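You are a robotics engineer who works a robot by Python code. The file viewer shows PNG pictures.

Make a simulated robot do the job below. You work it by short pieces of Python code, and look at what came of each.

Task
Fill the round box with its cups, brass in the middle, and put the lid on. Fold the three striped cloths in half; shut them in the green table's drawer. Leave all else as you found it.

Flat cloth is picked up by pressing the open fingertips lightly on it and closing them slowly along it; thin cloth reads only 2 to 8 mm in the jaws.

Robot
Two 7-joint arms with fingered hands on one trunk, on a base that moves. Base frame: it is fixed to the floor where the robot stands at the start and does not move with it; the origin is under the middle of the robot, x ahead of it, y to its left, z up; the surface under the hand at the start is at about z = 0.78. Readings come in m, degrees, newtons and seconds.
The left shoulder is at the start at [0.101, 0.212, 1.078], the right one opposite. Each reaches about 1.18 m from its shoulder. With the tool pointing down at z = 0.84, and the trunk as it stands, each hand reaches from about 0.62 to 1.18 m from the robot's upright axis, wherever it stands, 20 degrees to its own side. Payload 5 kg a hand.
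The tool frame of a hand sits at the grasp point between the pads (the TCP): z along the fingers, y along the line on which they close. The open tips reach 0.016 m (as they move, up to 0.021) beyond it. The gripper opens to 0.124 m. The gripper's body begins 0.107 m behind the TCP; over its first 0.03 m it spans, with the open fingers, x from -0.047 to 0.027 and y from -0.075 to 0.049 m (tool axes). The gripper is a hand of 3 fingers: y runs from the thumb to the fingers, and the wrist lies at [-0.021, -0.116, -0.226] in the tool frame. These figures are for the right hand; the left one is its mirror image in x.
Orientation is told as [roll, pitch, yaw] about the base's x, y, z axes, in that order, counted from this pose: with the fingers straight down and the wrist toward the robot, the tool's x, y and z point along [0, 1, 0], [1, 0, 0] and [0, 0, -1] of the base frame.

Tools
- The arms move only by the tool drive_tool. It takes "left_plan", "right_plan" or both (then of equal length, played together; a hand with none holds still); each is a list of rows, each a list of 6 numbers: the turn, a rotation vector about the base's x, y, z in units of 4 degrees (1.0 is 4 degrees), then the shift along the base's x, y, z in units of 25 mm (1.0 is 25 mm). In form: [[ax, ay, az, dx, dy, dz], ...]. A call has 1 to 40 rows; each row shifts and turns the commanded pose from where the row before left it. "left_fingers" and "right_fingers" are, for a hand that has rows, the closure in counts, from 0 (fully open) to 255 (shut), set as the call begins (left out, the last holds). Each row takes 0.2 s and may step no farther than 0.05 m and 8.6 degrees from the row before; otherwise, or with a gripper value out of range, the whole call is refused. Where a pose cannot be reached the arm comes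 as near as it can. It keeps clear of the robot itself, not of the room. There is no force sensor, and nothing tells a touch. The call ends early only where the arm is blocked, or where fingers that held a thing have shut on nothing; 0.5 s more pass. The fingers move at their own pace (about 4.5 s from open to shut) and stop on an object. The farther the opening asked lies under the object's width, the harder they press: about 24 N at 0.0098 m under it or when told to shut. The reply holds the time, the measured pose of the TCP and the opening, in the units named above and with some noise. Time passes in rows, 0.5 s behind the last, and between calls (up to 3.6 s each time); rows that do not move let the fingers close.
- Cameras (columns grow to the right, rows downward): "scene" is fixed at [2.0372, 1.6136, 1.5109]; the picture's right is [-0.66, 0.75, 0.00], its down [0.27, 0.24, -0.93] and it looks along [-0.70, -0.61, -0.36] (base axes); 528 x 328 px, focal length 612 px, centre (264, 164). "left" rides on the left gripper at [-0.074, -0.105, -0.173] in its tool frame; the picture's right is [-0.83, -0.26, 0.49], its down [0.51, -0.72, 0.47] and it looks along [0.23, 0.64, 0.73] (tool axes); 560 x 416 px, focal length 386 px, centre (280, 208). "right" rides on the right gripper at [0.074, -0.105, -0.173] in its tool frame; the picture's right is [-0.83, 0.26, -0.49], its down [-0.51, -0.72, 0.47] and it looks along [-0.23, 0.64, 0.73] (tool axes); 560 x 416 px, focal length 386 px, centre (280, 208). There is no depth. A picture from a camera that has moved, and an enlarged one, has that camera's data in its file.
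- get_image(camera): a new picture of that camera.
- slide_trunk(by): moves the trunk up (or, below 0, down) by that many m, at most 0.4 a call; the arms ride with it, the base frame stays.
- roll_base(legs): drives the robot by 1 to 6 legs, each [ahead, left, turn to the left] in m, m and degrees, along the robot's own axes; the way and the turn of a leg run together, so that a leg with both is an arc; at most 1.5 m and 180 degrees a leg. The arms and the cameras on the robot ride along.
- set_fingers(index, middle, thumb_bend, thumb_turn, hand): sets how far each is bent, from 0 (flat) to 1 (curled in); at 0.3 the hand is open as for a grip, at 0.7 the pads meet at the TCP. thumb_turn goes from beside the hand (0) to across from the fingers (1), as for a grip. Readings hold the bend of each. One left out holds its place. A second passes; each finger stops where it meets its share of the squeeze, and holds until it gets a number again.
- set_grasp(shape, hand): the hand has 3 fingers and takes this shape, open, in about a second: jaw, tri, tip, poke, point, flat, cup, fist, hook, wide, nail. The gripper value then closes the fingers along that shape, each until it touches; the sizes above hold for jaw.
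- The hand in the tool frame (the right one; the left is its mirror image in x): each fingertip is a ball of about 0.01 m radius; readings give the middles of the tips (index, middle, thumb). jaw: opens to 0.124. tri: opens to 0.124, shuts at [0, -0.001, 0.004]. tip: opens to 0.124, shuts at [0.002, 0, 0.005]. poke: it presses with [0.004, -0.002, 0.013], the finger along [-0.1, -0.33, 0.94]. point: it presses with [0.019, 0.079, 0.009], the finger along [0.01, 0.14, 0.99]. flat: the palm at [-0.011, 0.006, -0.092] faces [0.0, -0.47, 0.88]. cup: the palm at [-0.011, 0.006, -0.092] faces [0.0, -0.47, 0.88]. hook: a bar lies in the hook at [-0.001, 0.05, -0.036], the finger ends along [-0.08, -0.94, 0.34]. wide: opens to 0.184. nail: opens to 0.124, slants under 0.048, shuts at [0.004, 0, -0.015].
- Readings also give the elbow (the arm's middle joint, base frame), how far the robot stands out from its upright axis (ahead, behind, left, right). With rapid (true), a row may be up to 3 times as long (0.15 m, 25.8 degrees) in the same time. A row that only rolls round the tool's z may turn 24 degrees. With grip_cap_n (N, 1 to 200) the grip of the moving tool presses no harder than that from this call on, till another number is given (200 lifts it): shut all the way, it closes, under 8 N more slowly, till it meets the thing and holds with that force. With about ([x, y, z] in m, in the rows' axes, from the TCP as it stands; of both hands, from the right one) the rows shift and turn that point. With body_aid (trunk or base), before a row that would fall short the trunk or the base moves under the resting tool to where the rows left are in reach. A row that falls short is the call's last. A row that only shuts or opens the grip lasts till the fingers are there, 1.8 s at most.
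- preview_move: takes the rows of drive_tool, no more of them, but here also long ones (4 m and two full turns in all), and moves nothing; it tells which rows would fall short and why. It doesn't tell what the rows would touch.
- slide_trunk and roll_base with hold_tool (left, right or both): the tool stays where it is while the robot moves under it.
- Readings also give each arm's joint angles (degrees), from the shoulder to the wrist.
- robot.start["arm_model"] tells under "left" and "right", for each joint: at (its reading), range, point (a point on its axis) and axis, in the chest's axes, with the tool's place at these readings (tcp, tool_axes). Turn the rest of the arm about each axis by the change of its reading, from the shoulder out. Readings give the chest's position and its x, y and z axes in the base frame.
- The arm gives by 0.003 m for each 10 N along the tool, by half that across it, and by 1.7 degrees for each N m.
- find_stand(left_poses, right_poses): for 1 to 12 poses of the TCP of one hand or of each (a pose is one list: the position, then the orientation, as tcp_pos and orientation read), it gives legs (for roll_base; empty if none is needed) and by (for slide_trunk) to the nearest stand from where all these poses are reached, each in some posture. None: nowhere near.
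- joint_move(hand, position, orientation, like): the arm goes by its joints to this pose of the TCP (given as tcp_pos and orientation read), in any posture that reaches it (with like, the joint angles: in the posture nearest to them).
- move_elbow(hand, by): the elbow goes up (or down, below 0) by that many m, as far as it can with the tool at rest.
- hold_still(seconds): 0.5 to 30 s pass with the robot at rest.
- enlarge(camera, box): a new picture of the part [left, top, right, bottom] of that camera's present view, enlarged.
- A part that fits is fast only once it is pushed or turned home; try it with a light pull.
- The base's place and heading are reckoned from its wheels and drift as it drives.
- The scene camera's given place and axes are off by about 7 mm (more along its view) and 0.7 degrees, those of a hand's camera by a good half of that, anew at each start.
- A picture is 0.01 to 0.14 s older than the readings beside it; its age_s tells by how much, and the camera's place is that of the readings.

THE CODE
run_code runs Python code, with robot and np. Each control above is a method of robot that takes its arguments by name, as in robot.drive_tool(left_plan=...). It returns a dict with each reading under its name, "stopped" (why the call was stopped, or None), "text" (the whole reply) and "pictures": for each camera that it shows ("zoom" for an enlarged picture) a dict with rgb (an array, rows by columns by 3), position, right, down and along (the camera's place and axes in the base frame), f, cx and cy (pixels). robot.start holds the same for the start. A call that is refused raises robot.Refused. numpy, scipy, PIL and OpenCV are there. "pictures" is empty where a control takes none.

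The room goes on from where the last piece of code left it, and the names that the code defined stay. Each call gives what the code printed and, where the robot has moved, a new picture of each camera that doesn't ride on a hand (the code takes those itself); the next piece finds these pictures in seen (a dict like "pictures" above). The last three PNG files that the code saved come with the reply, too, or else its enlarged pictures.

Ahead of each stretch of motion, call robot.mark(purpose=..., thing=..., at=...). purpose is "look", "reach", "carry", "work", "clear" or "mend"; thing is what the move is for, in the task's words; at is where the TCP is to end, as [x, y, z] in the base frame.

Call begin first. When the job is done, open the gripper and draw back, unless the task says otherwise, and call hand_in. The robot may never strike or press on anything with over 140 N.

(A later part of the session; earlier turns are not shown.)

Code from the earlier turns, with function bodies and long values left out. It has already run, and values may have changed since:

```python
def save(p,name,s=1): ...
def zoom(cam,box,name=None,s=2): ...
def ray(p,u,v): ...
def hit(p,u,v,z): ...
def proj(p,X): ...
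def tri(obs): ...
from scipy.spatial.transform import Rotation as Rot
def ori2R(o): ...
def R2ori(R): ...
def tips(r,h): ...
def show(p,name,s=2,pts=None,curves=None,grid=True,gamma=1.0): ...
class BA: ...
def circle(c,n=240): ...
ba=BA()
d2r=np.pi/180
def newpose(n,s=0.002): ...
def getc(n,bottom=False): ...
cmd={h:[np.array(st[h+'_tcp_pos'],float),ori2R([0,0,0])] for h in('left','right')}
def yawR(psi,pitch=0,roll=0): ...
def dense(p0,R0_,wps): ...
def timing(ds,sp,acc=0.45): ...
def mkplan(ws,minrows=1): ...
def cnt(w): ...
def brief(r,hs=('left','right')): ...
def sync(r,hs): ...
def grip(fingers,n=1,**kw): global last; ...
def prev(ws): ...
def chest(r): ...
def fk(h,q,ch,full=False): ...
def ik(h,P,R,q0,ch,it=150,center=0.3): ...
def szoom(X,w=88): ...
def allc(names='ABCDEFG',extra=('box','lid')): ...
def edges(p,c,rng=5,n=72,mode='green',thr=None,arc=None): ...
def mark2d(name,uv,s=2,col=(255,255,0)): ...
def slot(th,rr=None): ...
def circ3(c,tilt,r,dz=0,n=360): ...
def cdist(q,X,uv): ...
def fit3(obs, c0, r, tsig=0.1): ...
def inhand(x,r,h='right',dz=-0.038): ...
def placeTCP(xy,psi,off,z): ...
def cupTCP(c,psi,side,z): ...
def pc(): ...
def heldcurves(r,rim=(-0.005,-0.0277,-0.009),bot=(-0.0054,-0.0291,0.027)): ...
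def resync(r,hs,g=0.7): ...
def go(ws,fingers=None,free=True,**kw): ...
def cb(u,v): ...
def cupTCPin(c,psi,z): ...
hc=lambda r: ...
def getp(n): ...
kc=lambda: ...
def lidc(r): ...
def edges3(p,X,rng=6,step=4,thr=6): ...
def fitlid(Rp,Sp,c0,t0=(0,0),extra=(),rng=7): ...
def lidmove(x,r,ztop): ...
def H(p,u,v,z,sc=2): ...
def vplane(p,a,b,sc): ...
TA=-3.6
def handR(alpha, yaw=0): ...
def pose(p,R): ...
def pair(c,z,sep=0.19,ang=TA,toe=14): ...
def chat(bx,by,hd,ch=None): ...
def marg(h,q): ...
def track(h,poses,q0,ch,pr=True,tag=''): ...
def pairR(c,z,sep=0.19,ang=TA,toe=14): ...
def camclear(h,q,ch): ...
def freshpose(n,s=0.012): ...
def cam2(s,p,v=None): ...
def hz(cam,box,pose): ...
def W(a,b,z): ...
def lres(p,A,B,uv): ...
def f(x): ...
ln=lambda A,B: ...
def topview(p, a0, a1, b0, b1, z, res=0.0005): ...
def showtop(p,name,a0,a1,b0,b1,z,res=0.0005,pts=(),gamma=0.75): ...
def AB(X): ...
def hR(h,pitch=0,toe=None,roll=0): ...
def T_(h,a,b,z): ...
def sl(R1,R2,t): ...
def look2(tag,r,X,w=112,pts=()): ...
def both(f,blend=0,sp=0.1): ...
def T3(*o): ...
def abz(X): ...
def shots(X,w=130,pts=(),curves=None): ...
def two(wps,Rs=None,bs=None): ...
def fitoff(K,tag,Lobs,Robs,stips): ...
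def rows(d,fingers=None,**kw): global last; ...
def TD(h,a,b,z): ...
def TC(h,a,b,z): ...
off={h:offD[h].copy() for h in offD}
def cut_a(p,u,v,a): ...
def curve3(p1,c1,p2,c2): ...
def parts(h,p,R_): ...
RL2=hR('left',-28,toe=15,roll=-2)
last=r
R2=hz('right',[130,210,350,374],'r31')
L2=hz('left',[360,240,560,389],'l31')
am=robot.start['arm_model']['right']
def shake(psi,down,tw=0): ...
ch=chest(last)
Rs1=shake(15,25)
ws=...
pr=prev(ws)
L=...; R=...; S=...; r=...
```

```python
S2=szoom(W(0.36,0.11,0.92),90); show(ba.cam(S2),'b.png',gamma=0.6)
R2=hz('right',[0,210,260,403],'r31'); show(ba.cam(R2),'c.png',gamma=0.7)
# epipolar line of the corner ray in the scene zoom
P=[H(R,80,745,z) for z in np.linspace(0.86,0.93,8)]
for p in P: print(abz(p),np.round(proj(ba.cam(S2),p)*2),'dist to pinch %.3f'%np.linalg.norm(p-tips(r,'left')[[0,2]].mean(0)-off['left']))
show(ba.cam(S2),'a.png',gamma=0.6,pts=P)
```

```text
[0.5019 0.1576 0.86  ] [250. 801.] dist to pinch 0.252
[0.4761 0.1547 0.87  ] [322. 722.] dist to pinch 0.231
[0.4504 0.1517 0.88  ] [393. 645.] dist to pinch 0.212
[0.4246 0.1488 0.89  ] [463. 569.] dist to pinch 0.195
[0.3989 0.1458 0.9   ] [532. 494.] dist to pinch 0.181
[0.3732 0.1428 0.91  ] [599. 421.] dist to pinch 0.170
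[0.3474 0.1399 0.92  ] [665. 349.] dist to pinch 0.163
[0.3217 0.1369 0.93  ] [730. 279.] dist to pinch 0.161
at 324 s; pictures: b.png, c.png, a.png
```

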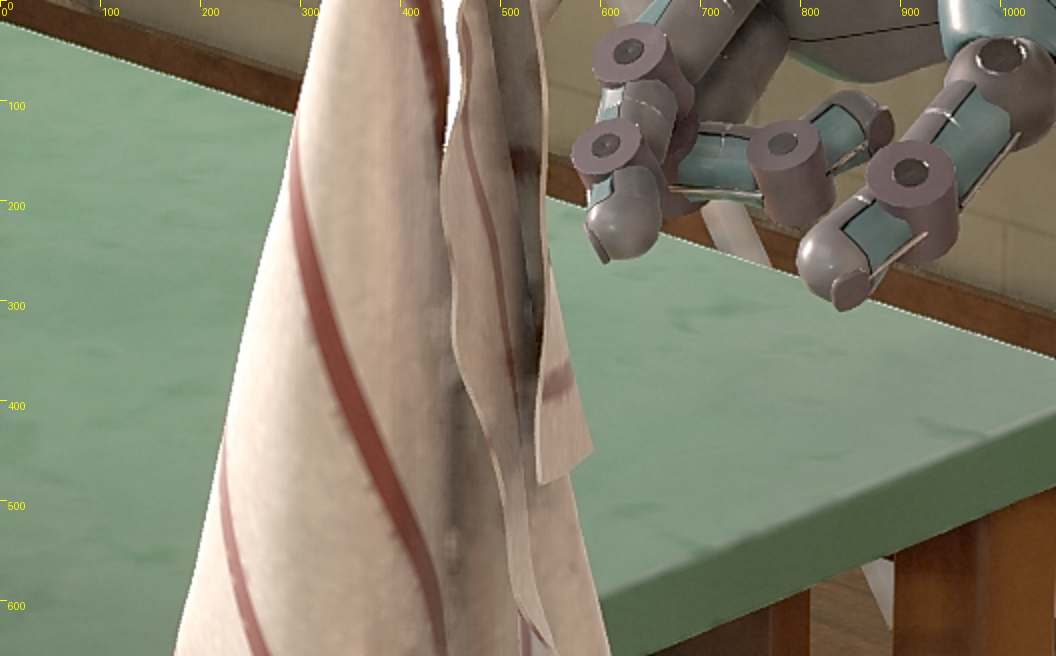

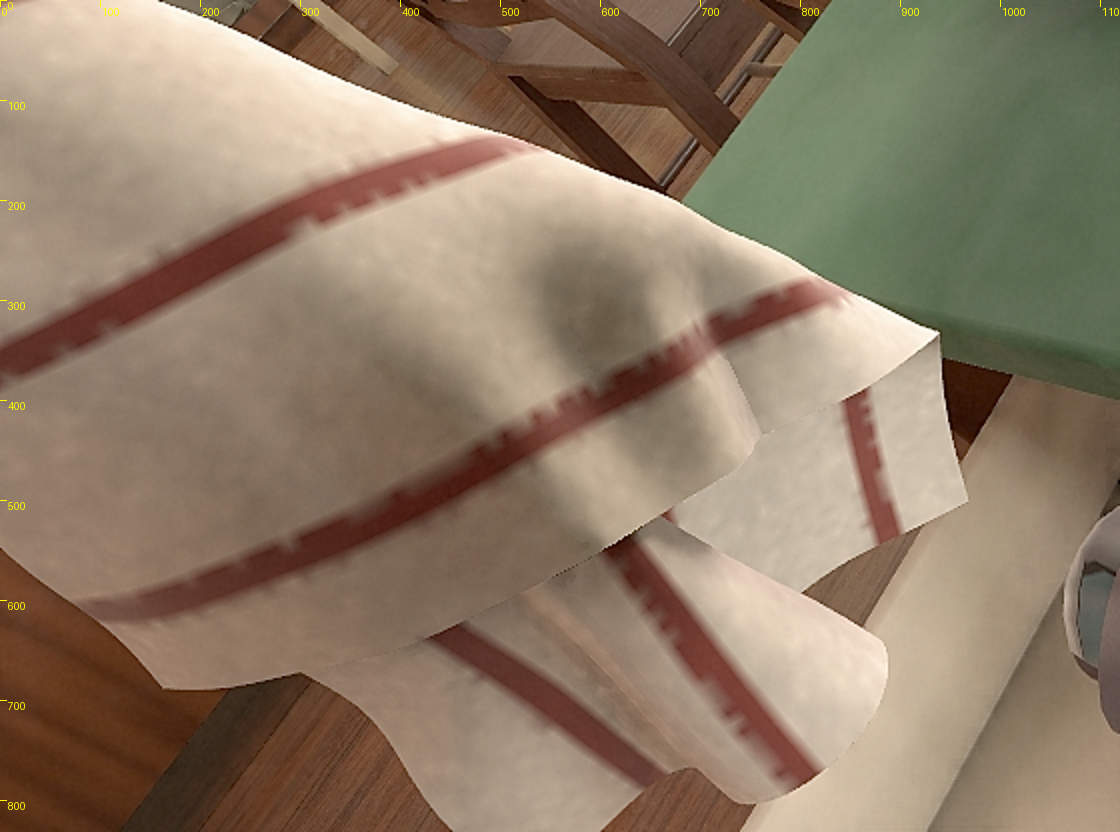

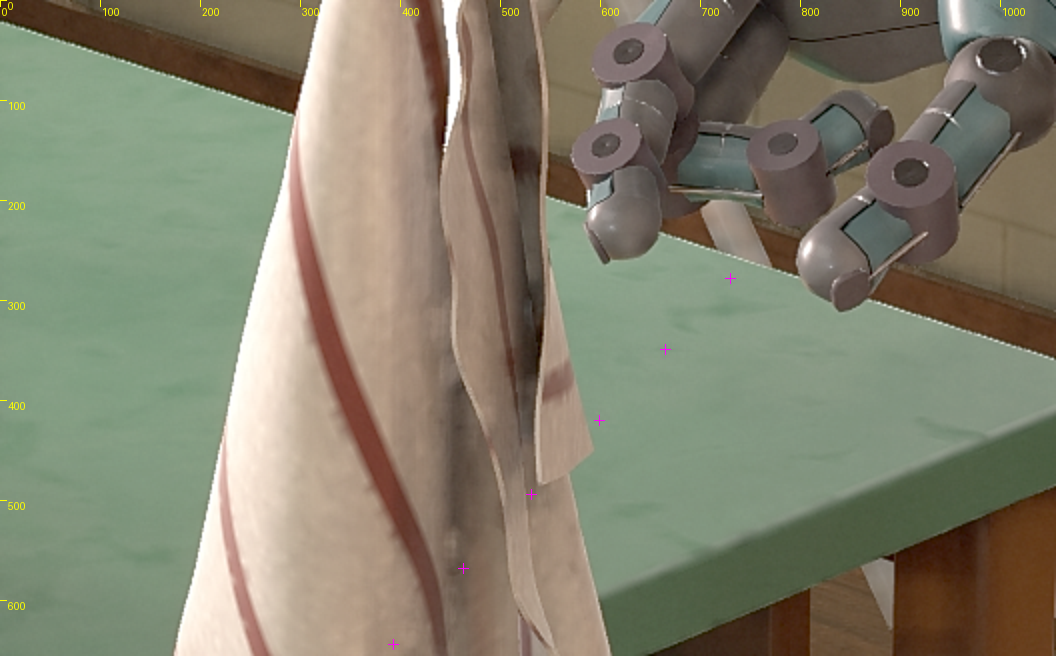

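```python
print([l for l in last['text'].split('\n') if 'allow' in l])
for nm,ob in {'corner':[(S2,539,483),(R2,163,687)],'s5':[(S2,543,390),(R2,95,607)],'BL':[(S,548,510),(R,260,830)],'BR':[(S,393,563),(R2,967,500)]}.items():
    X,e=T3(*ob); print(nm,abz(X),e)
def leftR(yaw,lean,az=100):
    ax=np.array([-np.sin((az+TA)*d2r),np.cos((az+TA)*d2r),0])
    return Rot.from_rotvec(ax*lean*d2r).as_matrix()@yawR(TA+yaw)
ch=chest(last)
for P_ in [(0.385,0.12,1.05),(0.385,0.03,1.11),(0.42,0.12,1.03)]:
  for lean in (15,30):
    ps=[(TD('left',*P_),sl(cmd['left'][1],leftR(20,lean,130),0.5)),(TD('left',*P_),leftR(20,lean,130)),(TD('left',*P_),leftR(70,lean,115)),(TD('left',*P_),leftR(105,lean)),(TD('left',*P_),leftR(125,lean))]
    o=track('left',ps,last['left_joint angles'],ch,pr=False)
    print(P_,lean,[np.round(x[0]).astype(int).tolist() for x in o[-2:]],['%.3f/%.0f'%(x[1],x[2]) for x in o],np.round(o[-1][3],2),parts('left',*ps[-1])['wrist'])
for C_ in [(0.355,0.107,0.87),(0.355,0.017,0.93),(0.39,0.107,0.85)]:
  for psi,dn in [(0,25),(-15,25),(-15,45)]:
    Rt=shake(psi,dn)
    ps=[(cmd['right'][0]*(1-t)+t*TD('right',*C_),sl(cmd['right'][1],Rt,t)) for t in (0.5,1)]
    o=track('right',ps,last['right_joint angles'],ch,pr=False)
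    print(C_,psi,dn,np.round(o[-1][0]).astype(int).tolist(),['%.3f/%.0f'%(x[1],x[2]) for x in o],np.round(o[-1][3],2),parts('right',*ps[-1])['cam'])
```

```text
["left joints allow a turn about the tool's z of: [220.0, -120.0]", "right joints allow a turn about the tool's z of: [240.0, -30.0]"]
corner [0.3969 0.1452 0.9028] [1. 1.]
s5 [0.3897 0.1392 0.9224] [1.4 1.4]
BL [0.3835 0.1441 0.8221] [2.2 2.2]
BR [0.4116 0.0371 0.7621] [3. 3.]
(0.385, 0.12, 1.05) 15 [[141, 27, -103, 81, 98, -109, 151], [144, 23, -111, 72, 113, -110, 164]] ['0.000/0', '0.000/0', '0.000/0', '0.000/0', '0.000/0'] [0.56 0.86 1.32] [0.424 0.074 1.298]
(0.385, 0.12, 1.05) 30 [[131, 34, -86, 84, 95, -107, 151], [138, 31, -98, 76, 112, -106, 163]] ['0.000/0', '0.000/0', '0.000/0', '0.000/0', '0.000/0'] [0.55 0.92 1.27] [0.412 0.139 1.303]
(0.385, 0.03, 1.11) 15 [[147, 17, -105, 74, 106, -110, 153], [149, 13, -112, 65, 120, -112, 166]] ['0.000/0', '0.000/0', '0.000/0', '0.000/0', '0.000/0'] [0.56 0.78 1.36] [ 0.424 -0.016  1.358]
(0.385, 0.03, 1.11) 30 [[138, 25, -90, 79, 102, -107, 155], [143, 22, -101, 71, 119, -106, 167]] ['0.000/0', '0.000/0', '0.000/0', '0.000/0', '0.000/0'] [0.56 0.85 1.32] [0.412 0.049 1.363]
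(0.42, 0.12, 1.03) 15 [[137, 25, -100, 74, 94, -110, 147], [140, 20, -109, 64, 109, -111, 160]] ['0.000/0', '0.000/0', '0.000/0', '0.000/0', '0.000/0'] [0.57 0.84 1.29] [0.458 0.074 1.278]
(0.42, 0.12, 1.03) 30 [[128, 31, -83, 77, 91, -107, 147], [134, 28, -96, 68, 108, -107, 159]] ['0.000/0', '0.000/0', '0.000/0', '0.000/0', '0.000/0'] [0.56 0.9  1.25] [0.447 0.139 1.283]
(0.355, 0.107, 0.87) 0 25 [133, -11, -129, 89, -121, 106, 40] ['0.000/0', '0.000/0'] [0.59 0.4  1.23] [0.23  0.212 1.01 ]
(0.355, 0.107, 0.87) -15 25 [131, -16, -129, 77, -109, 112, 42] ['0.000/0', '0.000/0'] [0.58 0.44 1.21] [0.261 0.241 1.01 ]
(0.355, 0.107, 0.87) -15 45 [133, -11, -123, 77, -100, 107, 27] ['0.000/0', '0.000/0'] [0.59 0.4  1.23] [0.315 0.226 1.045]
(0.355, 0.017, 0.93) 0 25 [141, -1, -130, 103, -120, 105, 41] ['0.000/0', '0.000/0'] [0.59 0.32 1.3 ] [0.23  0.122 1.07 ]
(0.355, 0.017, 0.93) -15 25 [140, -6, -131, 93, -106, 110, 45] ['0.000/0', '0.000/0'] [0.59 0.36 1.29] [0.261 0.151 1.07 ]
(0.355, 0.017, 0.93) -15 45 [141, -1, -124, 91, -98, 106, 28] ['0.000/0', '0.000/0'] [0.59 0.32 1.3 ] [0.315 0.136 1.105]
(0.39, 0.107, 0.85) 0 25 [129, -10, -129, 84, -125, 104, 36] ['0.000/0', '0.000/0'] [0.6  0.39 1.2 ] [0.264 0.212 0.99 ]
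(0.39, 0.107, 0.85) -15 25 [126, -15, -129, 70, -114, 111, 37] ['0.000/0', '0.000/0'] [0.58 0.44 1.17] [0.296 0.241 0.99 ]
(0.39, 0.107, 0.85) -15 45 [129, -11, -123, 70, -104, 106, 22] ['0.000/0', '0.000/0'] [0.59 0.41 1.2 ] [0.35  0.226 1.025]
at 324 s; pictures: none, as the robot has not moved
```

```python
Pq=TD('left',0.385,0.125,1.07)
Rs2=shake(0,25)
c0=cmd['right'][0].copy(); c1=TD('right',0.285,0.115,0.915)
Ls=[leftR(20,28,140),leftR(70,28,115),leftR(122,28,100)]
ws={'left':[(Pq,Ls[0],0,0.22),(Pq,Ls[1],0,0.22),(Pq,Ls[2],0,0.22)],
    'right':[(c0+(c1-c0)*t,sl(cmd['right'][1],Rs2,t),0,0.22) for t in (1/3,2/3,1)]}
out,end=mkplan(ws,18); print({h:len(o) for h,o in out.items()},np.round(np.linalg.norm(out['left'][:,:3],axis=1)*4,1))
pr=prev(ws)
```

```text
{'left': 23, 'right': 23} [1.9 4.8 7.1 7.2 7.2 7.2 7.1 7.2 7.2 7.2 7.2 7.2 7.2 7.2 7.2 7.2 7.2 7.2
 7.2 7.2 7.1 4.8 1.9]
every row is in reach
left fingertips at the last pose, as now bent (base frame): [[0.859, 0.634, 1.063], [0.845, 0.653, 1.139], [0.863, 0.622, 1.072]]
right fingertips at the last pose, as now bent (base frame): [[0.761, 0.592, 0.914], [0.702, 0.63, 0.927], [0.764, 0.653, 0.913]]
at 324 s; pictures: scene
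```

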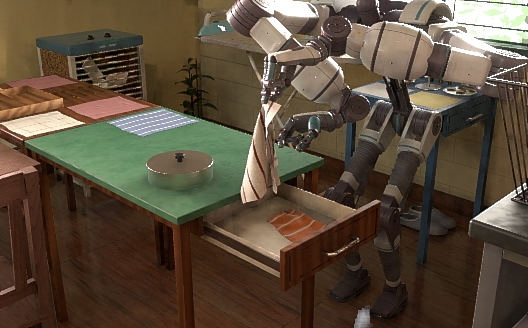

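```python
robot.mark(purpose='mend',thing='cream striped cloth (turn its free corner toward the right hand)',at=list(c1))
r=go(ws,minrows=18,post=5)
print(r['left_fingertips'])
S,L,R=shots(W(0.36,0.11,0.93),150)
```

```text
left pos [0.8586, 0.6282, 1.0726] ori [11.0, 25.5, 120.7] open 0.0 err [-0.7  0.  -0.1] q [138.8, 30.7, -97.1, 75.6, 109.2, -108.5, 161.2]
right pos [0.7588, 0.6219, 0.9147] ori [65.0, -0.1, -93.4] open 0.0396 err [ 0.1 -0.3 -0.6] q [134.8, -9.4, -122.9, 99.0, -118.2, 115.2, 43.0]
t 329.6 stopped None
[[-0.0039, 0.0096, 0.0057], [0.0127, -0.0025, -0.0717], [-0.0009, -0.0073, 0.004]]
at 332 s; pictures: scene, b.png, a.png, c.png
```

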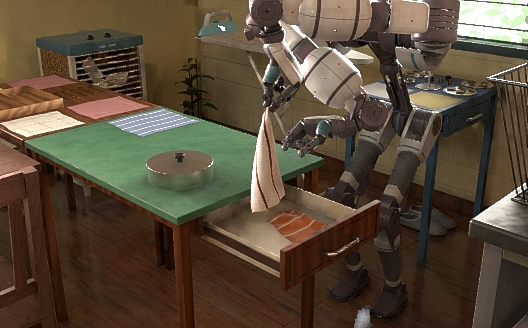

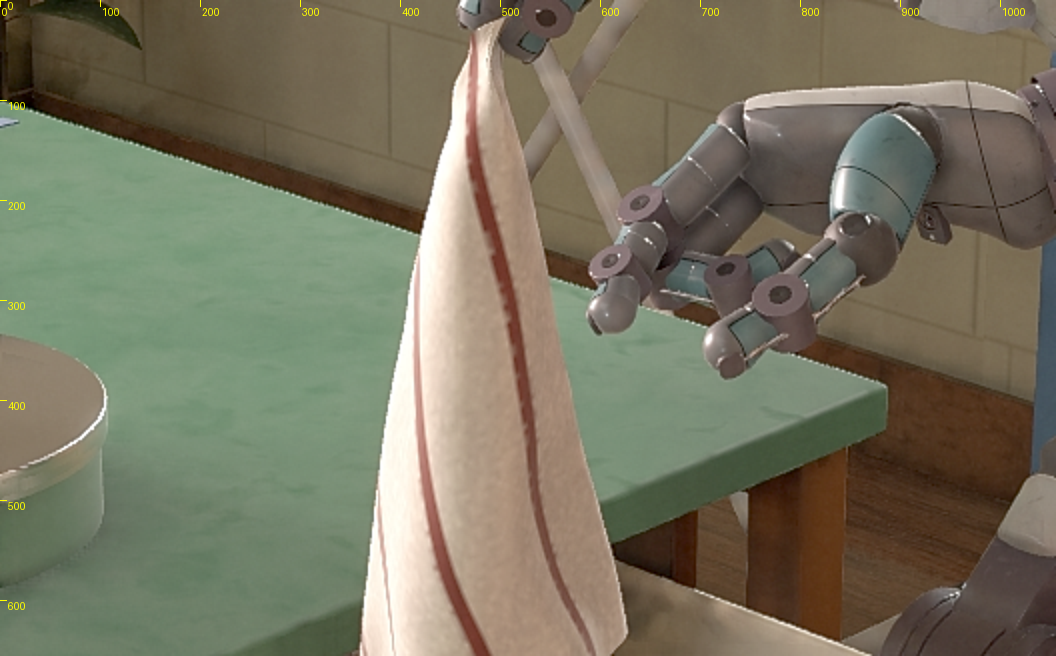

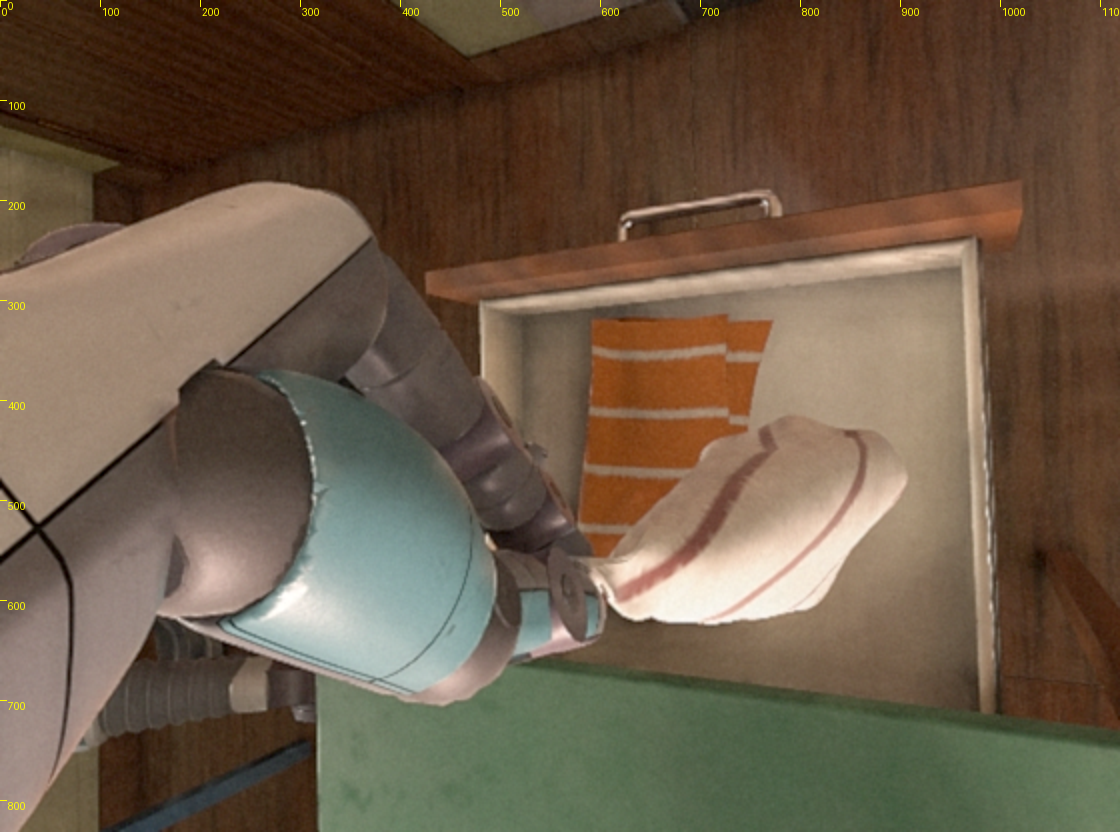

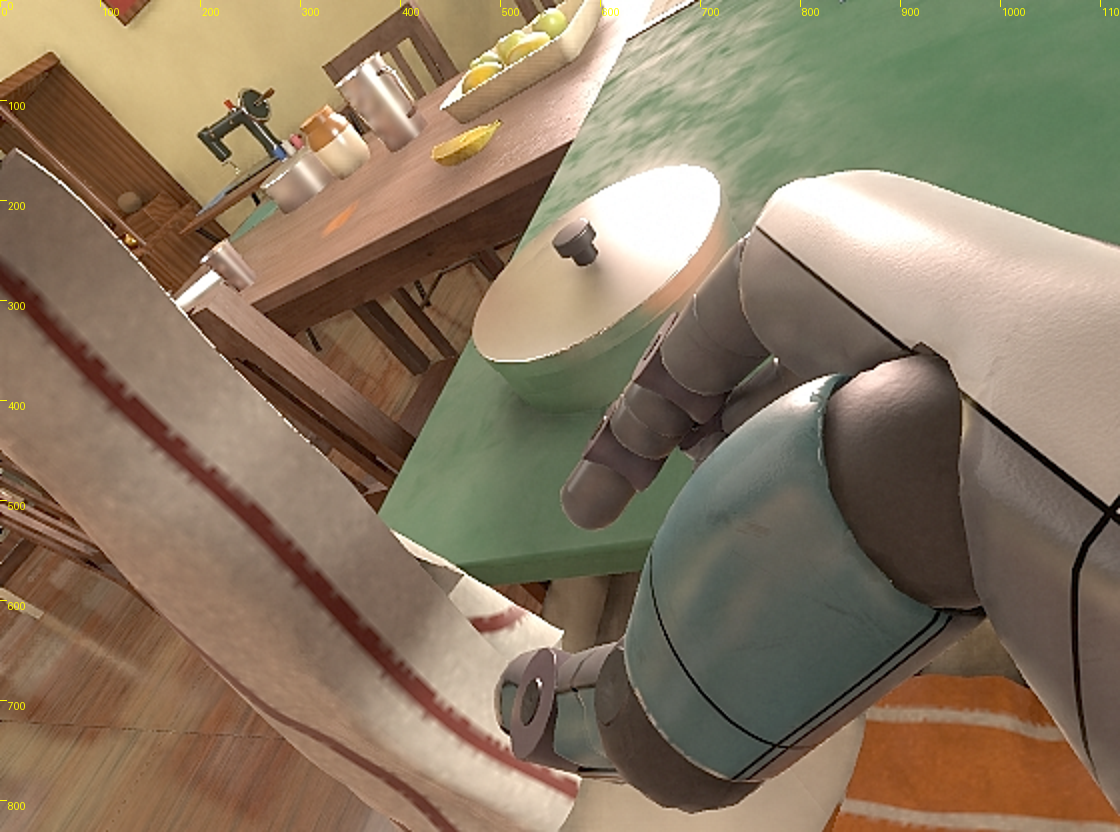

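```python
S2=szoom(W(0.36,0.11,0.84),130); show(ba.cam(S2),'b.png',gamma=0.6)
R2=hz('right',[150,230,330,364],'r31'); show(ba.cam(R2),'c.png',gamma=0.8)
L2=hz('left',[270,180,480,336],'l31'); show(ba.cam(L2),'a.png',gamma=0.9)
for z in (0.92,0.9,0.88,0.86,0.84,0.8,0.76): 
    p=H(R,562,632,z); print(abz(p),'%.3f'%np.linalg.norm(p-tips(r,'left')[[0,2]].mean(0)-off['left']), np.round(proj(ba.cam(L2),p)*2), np.round(proj(ba.cam(S2),p)*2))
```

```text
[0.2821 0.1348 0.92  ] 0.179 [-79. 364.] [739.  76.]
[0.3    0.1223 0.9   ] 0.186 [ 54. 423.] [677. 134.]
[0.318  0.1098 0.88  ] 0.197 [182. 480.] [615. 192.]
[0.3359 0.0973 0.86  ] 0.213 [305. 534.] [554. 250.]
[0.3538 0.0847 0.84  ] 0.231 [422. 587.] [493. 307.]
[0.3897 0.0597 0.8   ] 0.273 [642. 684.] [371. 421.]
[0.4256 0.0346 0.76  ] 0.320 [845. 774.] [250. 534.]
at 333 s; pictures: b.png, c.png, a.png
```

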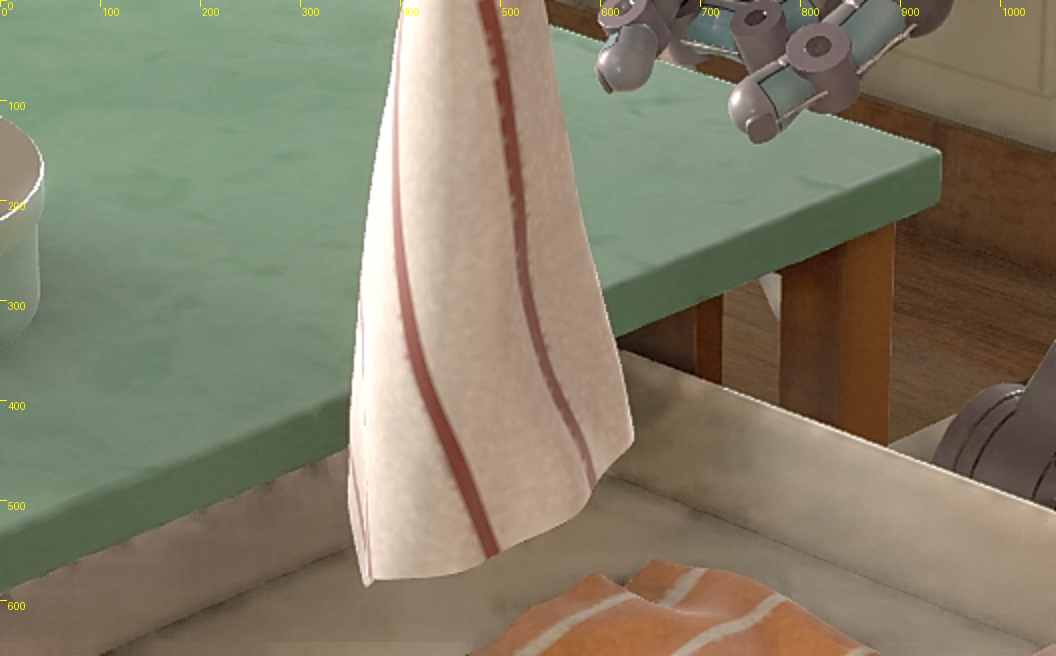

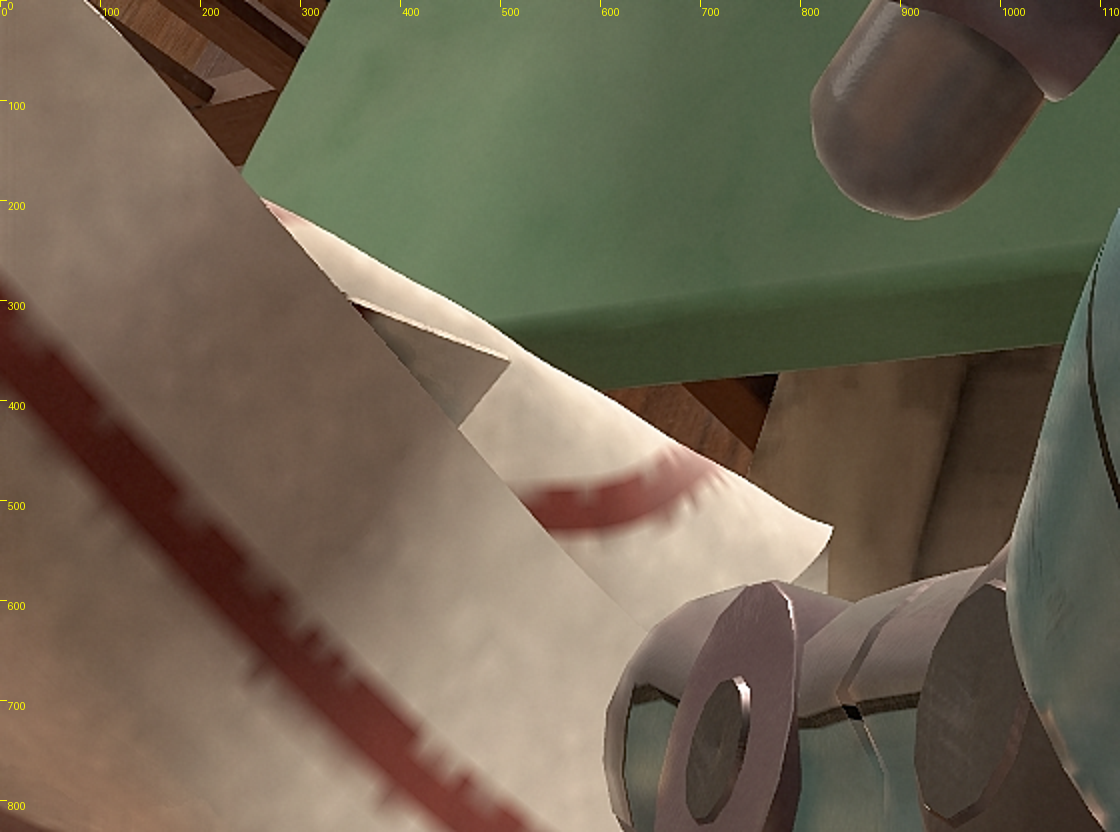

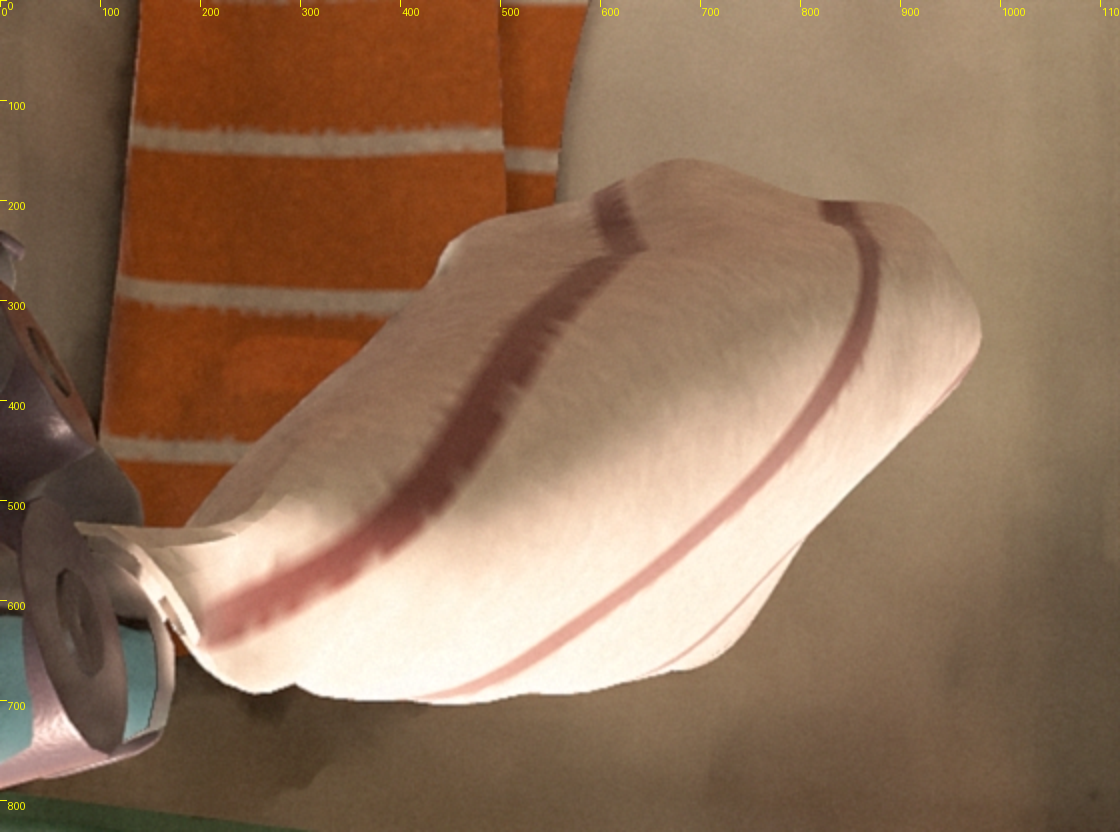

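```python
Pn=tips(r,'left')[[0,2]].mean(0)+off['left']; print('pinch',abz(Pn))
for z in (0.91,0.9,0.89,0.88,0.87,0.86): 
    p=H(R2,510,360,z); print(abz(p),'%.3f'%np.linalg.norm(p-Pn), np.round(proj(ba.cam(S2),p)*2))
print('BL',abz(T3((S2,633,440),(R,578,778))[0]),T3((S2,633,440),(R,578,778))[1], abz(T3((S2,592,487),(R,575,790))[0]),T3((S2,592,487),(R,575,790))[1])
for z in (1.03,1.0,0.97,0.94): print('TL',abz(H(R,15,150,z)))
ch=chest(last)
C_=(0.365,0.085,0.895)
for psi,dn,tw in [(30,25,0),(45,30,0),(60,35,0),(60,45,0),(75,45,0),(60,35,-20),(60,35,20)]:
    Rt=shake(psi,dn,tw)
    ps=[(cmd['right'][0]*(1-t)+t*TD('right',*C_),sl(cmd['right'][1],Rt,t)) for t in (0.5,1)]
    o=track('right',ps,last['right_joint angles'],ch,pr=False)
    print(psi,dn,tw,np.round(o[-1][0]).astype(int).tolist(),['%.3f/%.0f'%(x[1],x[2]) for x in o],np.round(o[-1][3],2),parts('right',*ps[-1]))
```

```text
pinch [0.3862 0.1248 1.0647]
[0.3378 0.106  0.91  ] 0.163 [569. 124.]
[0.35   0.0982 0.9   ] 0.171 [528. 154.]
[0.3623 0.0903 0.89  ] 0.180 [487. 185.]
[0.3745 0.0825 0.88  ] 0.190 [446. 215.]
[0.3868 0.0746 0.87  ] 0.201 [405. 246.]
[0.399  0.0668 0.86  ] 0.213 [365. 276.]
BL [0.3468 0.1363 0.8085] [8.5 8.5] [0.3611 0.1328 0.7925] [6.2 6.2]
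TL [-0.0772  0.377   1.03  ]
TL [-0.3938  0.5866  1.    ]
TL [-0.7104  0.7962  0.97  ]
TL [-1.027   1.0058  0.94  ]
30 25 0 [137, 6, -131, 109, -149, 91, 29] ['0.000/0', '0.000/0'] [0.6  0.26 1.26] {'cam': array([0.204, 0.113, 1.035]), 'wrist': array([0.122, 0.079, 0.972]), 'thenar_out': array([0.219, 0.07 , 0.916]), 'knuck_out': array([0.301, 0.002, 0.9  ])}
45 30 0 [135, 16, -127, 113, -160, 79, 15] ['0.000/0', '0.000/0'] [0.59 0.18 1.25] {'cam': array([0.211, 0.08 , 1.046]), 'wrist': array([0.137, 0.021, 0.99 ]), 'thenar_out': array([0.23 , 0.035, 0.928]), 'knuck_out': array([ 0.325, -0.012,  0.908])}
60 35 0 [143, 17, -135, 114, -164, 59, 12] ['0.000/0', '0.000/0'] [0.57 0.16 1.3 ] {'cam': array([0.224, 0.052, 1.055]), 'wrist': array([ 0.166, -0.028,  1.007]), 'thenar_out': array([0.249, 0.004, 0.939]), 'knuck_out': array([ 0.352, -0.017,  0.916])}
60 45 0 [132, 25, -118, 112, -152, 65, -17] ['0.000/0', '0.000/0'] [0.57 0.11 1.23] {'cam': array([0.239, 0.077, 1.07 ]), 'wrist': array([ 0.177, -0.008,  1.04 ]), 'thenar_out': array([0.254, 0.013, 0.961]), 'knuck_out': array([ 0.355, -0.013,  0.932])}
75 45 0 [130, 31, -115, 111, -154, 49, -32] ['0.000/0', '0.000/0'] [0.55 0.06 1.2 ] {'cam': array([0.246, 0.045, 1.07 ]), 'wrist': array([ 0.208, -0.054,  1.04 ]), 'thenar_out': array([ 0.276, -0.014,  0.961]), 'knuck_out': array([ 0.38 , -0.012,  0.932])}
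60 35 -20 [153, 3, -147, 114, -164, 61, 16] ['0.000/0', '0.019/10'] [0.56 0.28 1.38] {'cam': array([0.196, 0.041, 1.022]), 'wrist': array([ 0.167, -0.054,  0.976]), 'thenar_out': array([ 0.258, -0.013,  0.924]), 'knuck_out': array([ 0.366, -0.014,  0.929])}
60 35 20 [130, 26, -114, 112, -148, 65, 0] ['0.000/0', '0.000/0'] [0.57 0.1  1.2 ] {'cam': array([0.261, 0.051, 1.081]), 'wrist': array([ 0.178, -0.007,  1.041]), 'thenar_out': array([0.248, 0.02 , 0.958]), 'knuck_out': array([ 0.336, -0.015,  0.907])}
at 333 s; pictures: none, as the robot has not moved
```

```python
R2a=R2; Ra=R
Rs3=shake(48,30)
robot.mark(purpose='mend',thing='cream striped cloth (reach for its hanging corner)',at=list(TD('right',0.37,0.088,0.895)))
r=go({'right':[(TD('right',0.318,0.03,0.925),Rs3,0,0.15)]},post=1)
R=hz('right',None,'r31'); show(ba.cam(R),'c.png',gamma=0.75,pts=[H(R2a,510,360,z) for z in (0.9,0.89,0.88,0.87)])
R2=hz('right',[110,230,330,394],'r31'); show(ba.cam(R2),'a.png',gamma=0.75,pts=[H(R2a,510,360,z) for z in (0.9,0.89,0.88,0.87)])
```

```text
right pos [0.7861, 0.5358, 0.9248] ori [60.1, -0.1, -45.6] open 0.0396 err [-0.2  0.5 -0.5] q [144.3, 20.1, -134.7, 124.8, -162.2, 77.2, 20.7]
t 335.6 stopped None
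at 336 s; pictures: scene, c.png, a.png
```

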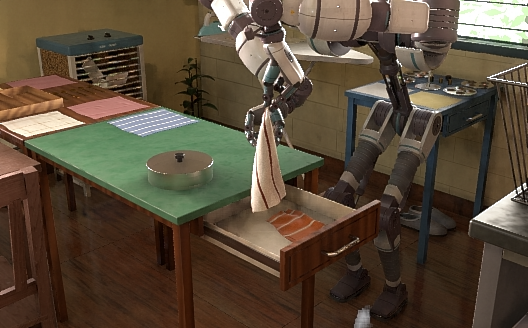

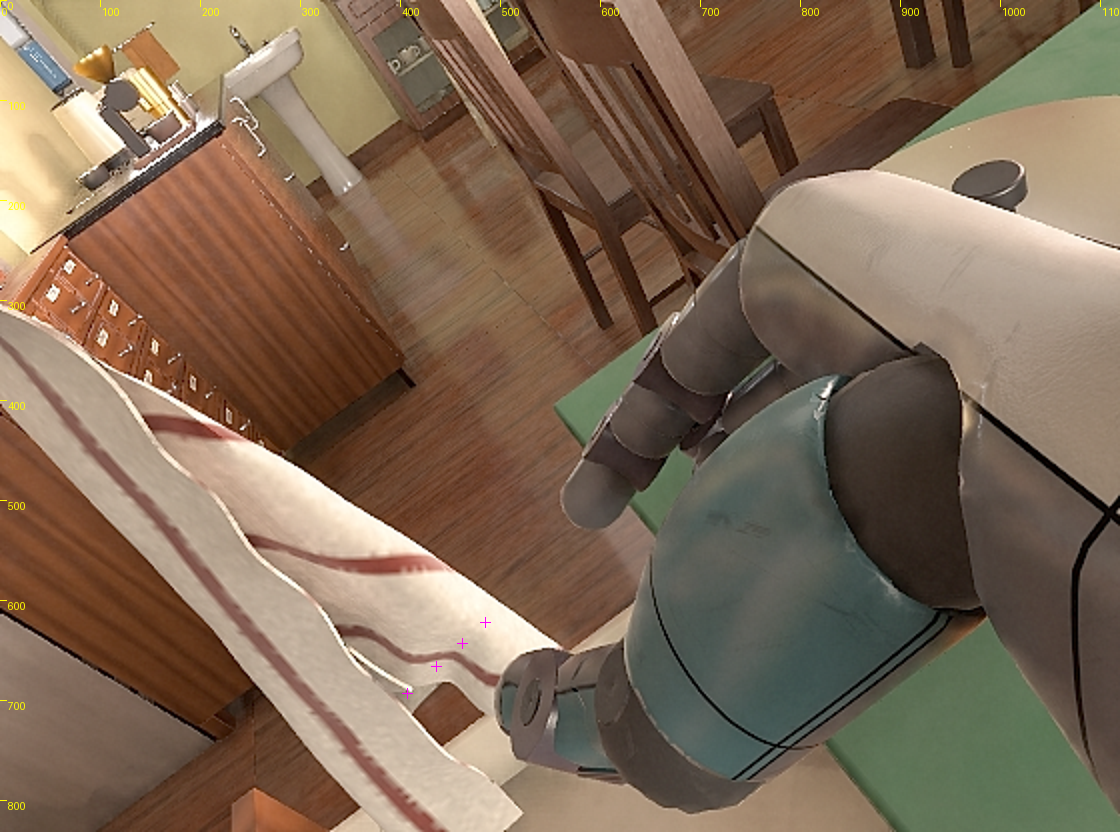

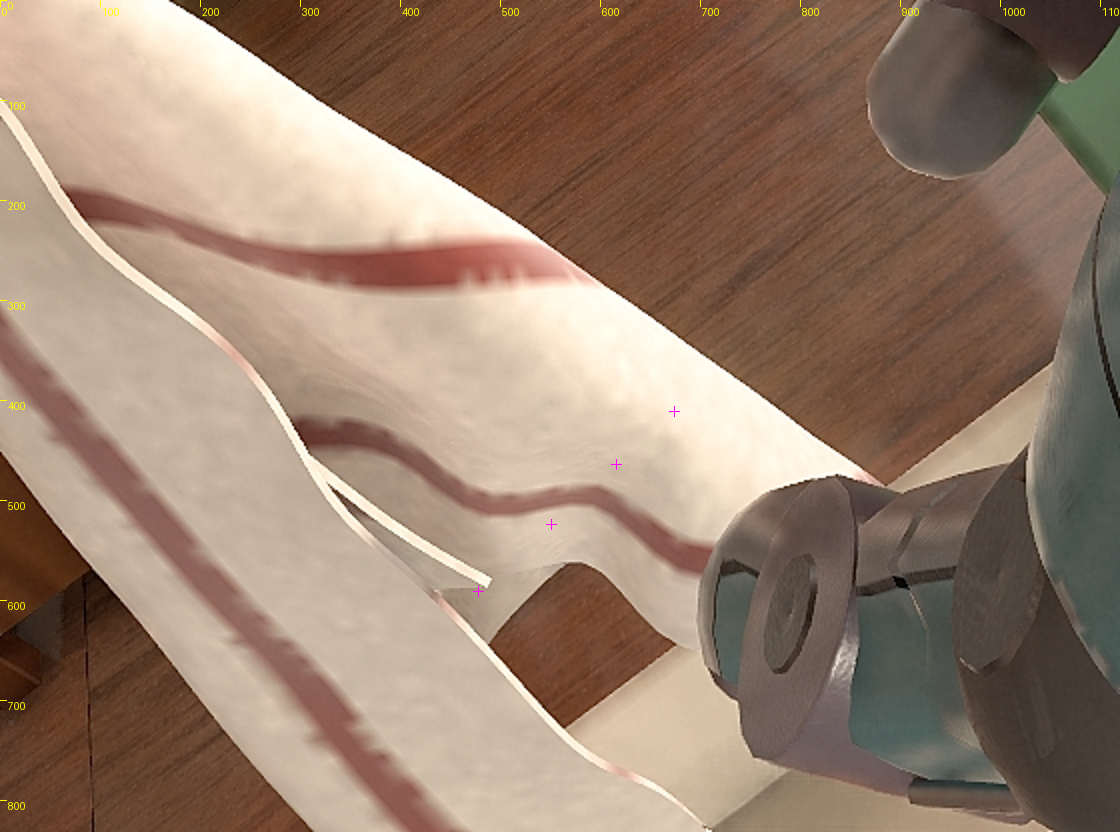

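```python
X,e=T3((R2a,510,360),(R2,490,583)); print('corner',abz(X),e); CR=X
print('hem'); curve3(R2a,[(470,343),(430,328),(390,314),(355,300)],R2,[(490,583),(440,553),(390,520),(345,485),(310,455),(270,420),(230,380)])
print('tab side edge'); curve3(R2a,[(485,393),(460,427)],R2,[(490,583),(440,589),(380,595),(320,600)])
print('left edge'); curve3(R2a,[(130,50),(240,175),(350,300),(460,430),(550,535),(640,625)],R2,[(0,100),(70,200),(120,270),(220,345),(270,400),(310,465),(350,520),(440,600),(520,685),(580,750),(650,785),(708,828)])
print('s5 outer'); curve3(R2a,[(535,510),(600,510),(660,490),(700,465)],R2,[(300,432),(370,437),(430,475),(490,505),(590,497),(650,540),(710,560),(800,560)])
print('cams',abz(ba.cam(R2a)['position']),abz(ba.cam(R2)['position']))
```

```text
corner [0.3516 0.0971 0.8986] [0.1 0.1]
hem
(470, 343) [456. 562.] [0.3526 0.0983 0.9039] [0.1 0.1]
(430, 328) [422. 541.] [0.3539 0.0994 0.9089] [0. 0.]
(390, 314) [391. 521.] [0.3553 0.1005 0.9134] [0.1 0.1]
(355, 300) [364. 500.] [0.3567 0.1012 0.9174] [0. 0.]
tab side edge
(485, 393) [467. 586.] [0.3545 0.1005 0.8978] [0. 0.]
(460, 427) [446. 588.] [0.3576 0.1039 0.8968] [0. 0.]
left edge
(130, 50) [178. 314.] [0.3556 0.0975 0.9556] [0.2 0.2]
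(240, 175) [272. 404.] [0.3567 0.0992 0.9372] [0.2 0.2]
(350, 300) [343. 511.] [0.3546 0.1029 0.9196] [0.1 0.1]
(460, 430) [435. 595.] [0.3564 0.105  0.8979] [0.2 0.2]
(550, 535) [506. 670.] [0.3569 0.1072 0.8792] [0.1 0.1]
(640, 625) [567. 736.] [0.3562 0.109  0.8622] [0.2 0.2]
s5 outer
(535, 510) [632. 527.] [0.3835 0.0907 0.8595] [0. 0.]
(600, 510) [685. 552.] [0.3798 0.0868 0.8523] [0. 0.]
(660, 490) [745. 560.] [0.3767 0.0805 0.8463] [0.1 0.1]
(700, 465) [787. 560.] [0.374  0.0753 0.8435] [0.1 0.1]
cams [0.163  0.218  1.0528] [0.168  0.017  1.0733]
at 336 s; pictures: none, as the robot has not moved
```

```python
Rs4=shake(36,22)
wq=0.012
th=np.array([-0.0005,-wq/2-0.011,0.004])
def TH_(a,b,z,R_=None): 
    R_=Rs4 if R_ is None else R_
    return TD('right',a,b,z)-R_@th
ws={'right':[(TH_(0.335,0.078,0.878),Rs4,0.01,0.08),(TH_(0.359,0.089,0.872),None,0.004,0.04),(TH_(0.359,0.119,0.872),None,0,0.03)]}
print([abz(w[0]+off['right']) for w in ws['right']],parts('right',ws['right'][-1][0],Rs4))
pr=prev(ws)
if 'every row is in reach' in pr['text']:
    robot.mark(purpose='mend',thing='cream striped cloth (part its edges to free the corner)',at=list(ws['right'][-1][0]))
    r=go(ws,{'right':cnt(wq)},post=4)
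    print(r['right_fingertips'],[abz(t+off['right']) for t in tips(r,'right')])
    R=hz('right',None,'r31'); show(ba.cam(R),'c.png',gamma=0.75,pts=[CR])
    R2=hz('right',[130,170,390,363],'r31'); show(ba.cam(R2),'a.png',gamma=0.75,pts=[CR])
    S2=szoom(W(0.36,0.11,0.89),90); show(ba.cam(S2),'b.png',gamma=0.6,pts=[CR])
```

```text
[array([0.3421, 0.0622, 0.88  ]), array([0.3661, 0.0732, 0.874 ]), array([0.3661, 0.1032, 0.874 ])] {'cam': array([0.197, 0.11 , 1.007]), 'wrist': array([0.122, 0.069, 0.939]), 'thenar_out': array([0.222, 0.073, 0.888]), 'knuck_out': array([0.311, 0.014, 0.873])}
every row is in reach
right fingertips at the last pose, as now bent (base frame): [[0.859, 0.582, 0.873], [0.788, 0.578, 0.884], [0.825, 0.633, 0.873]]
right pos [0.8394, 0.605, 0.8747] ori [67.9, 0.0, -57.8] open 0.0104 err [ 0.4 -0.3  0.4] q [131.9, 7.8, -129.7, 108.3, -160.0, 89.7, 27.7]
t 339.8 stopped None
[[0.002, 0.0158, 0.0057], [-0.0137, -0.0056, -0.0564], [0.0003, -0.0152, 0.003]] [array([0.3807, 0.0936, 0.8741]), array([0.3168, 0.0738, 0.8829]), array([0.3601, 0.1169, 0.8735])]
at 340 s; pictures: scene, c.png, a.png, b.png
```

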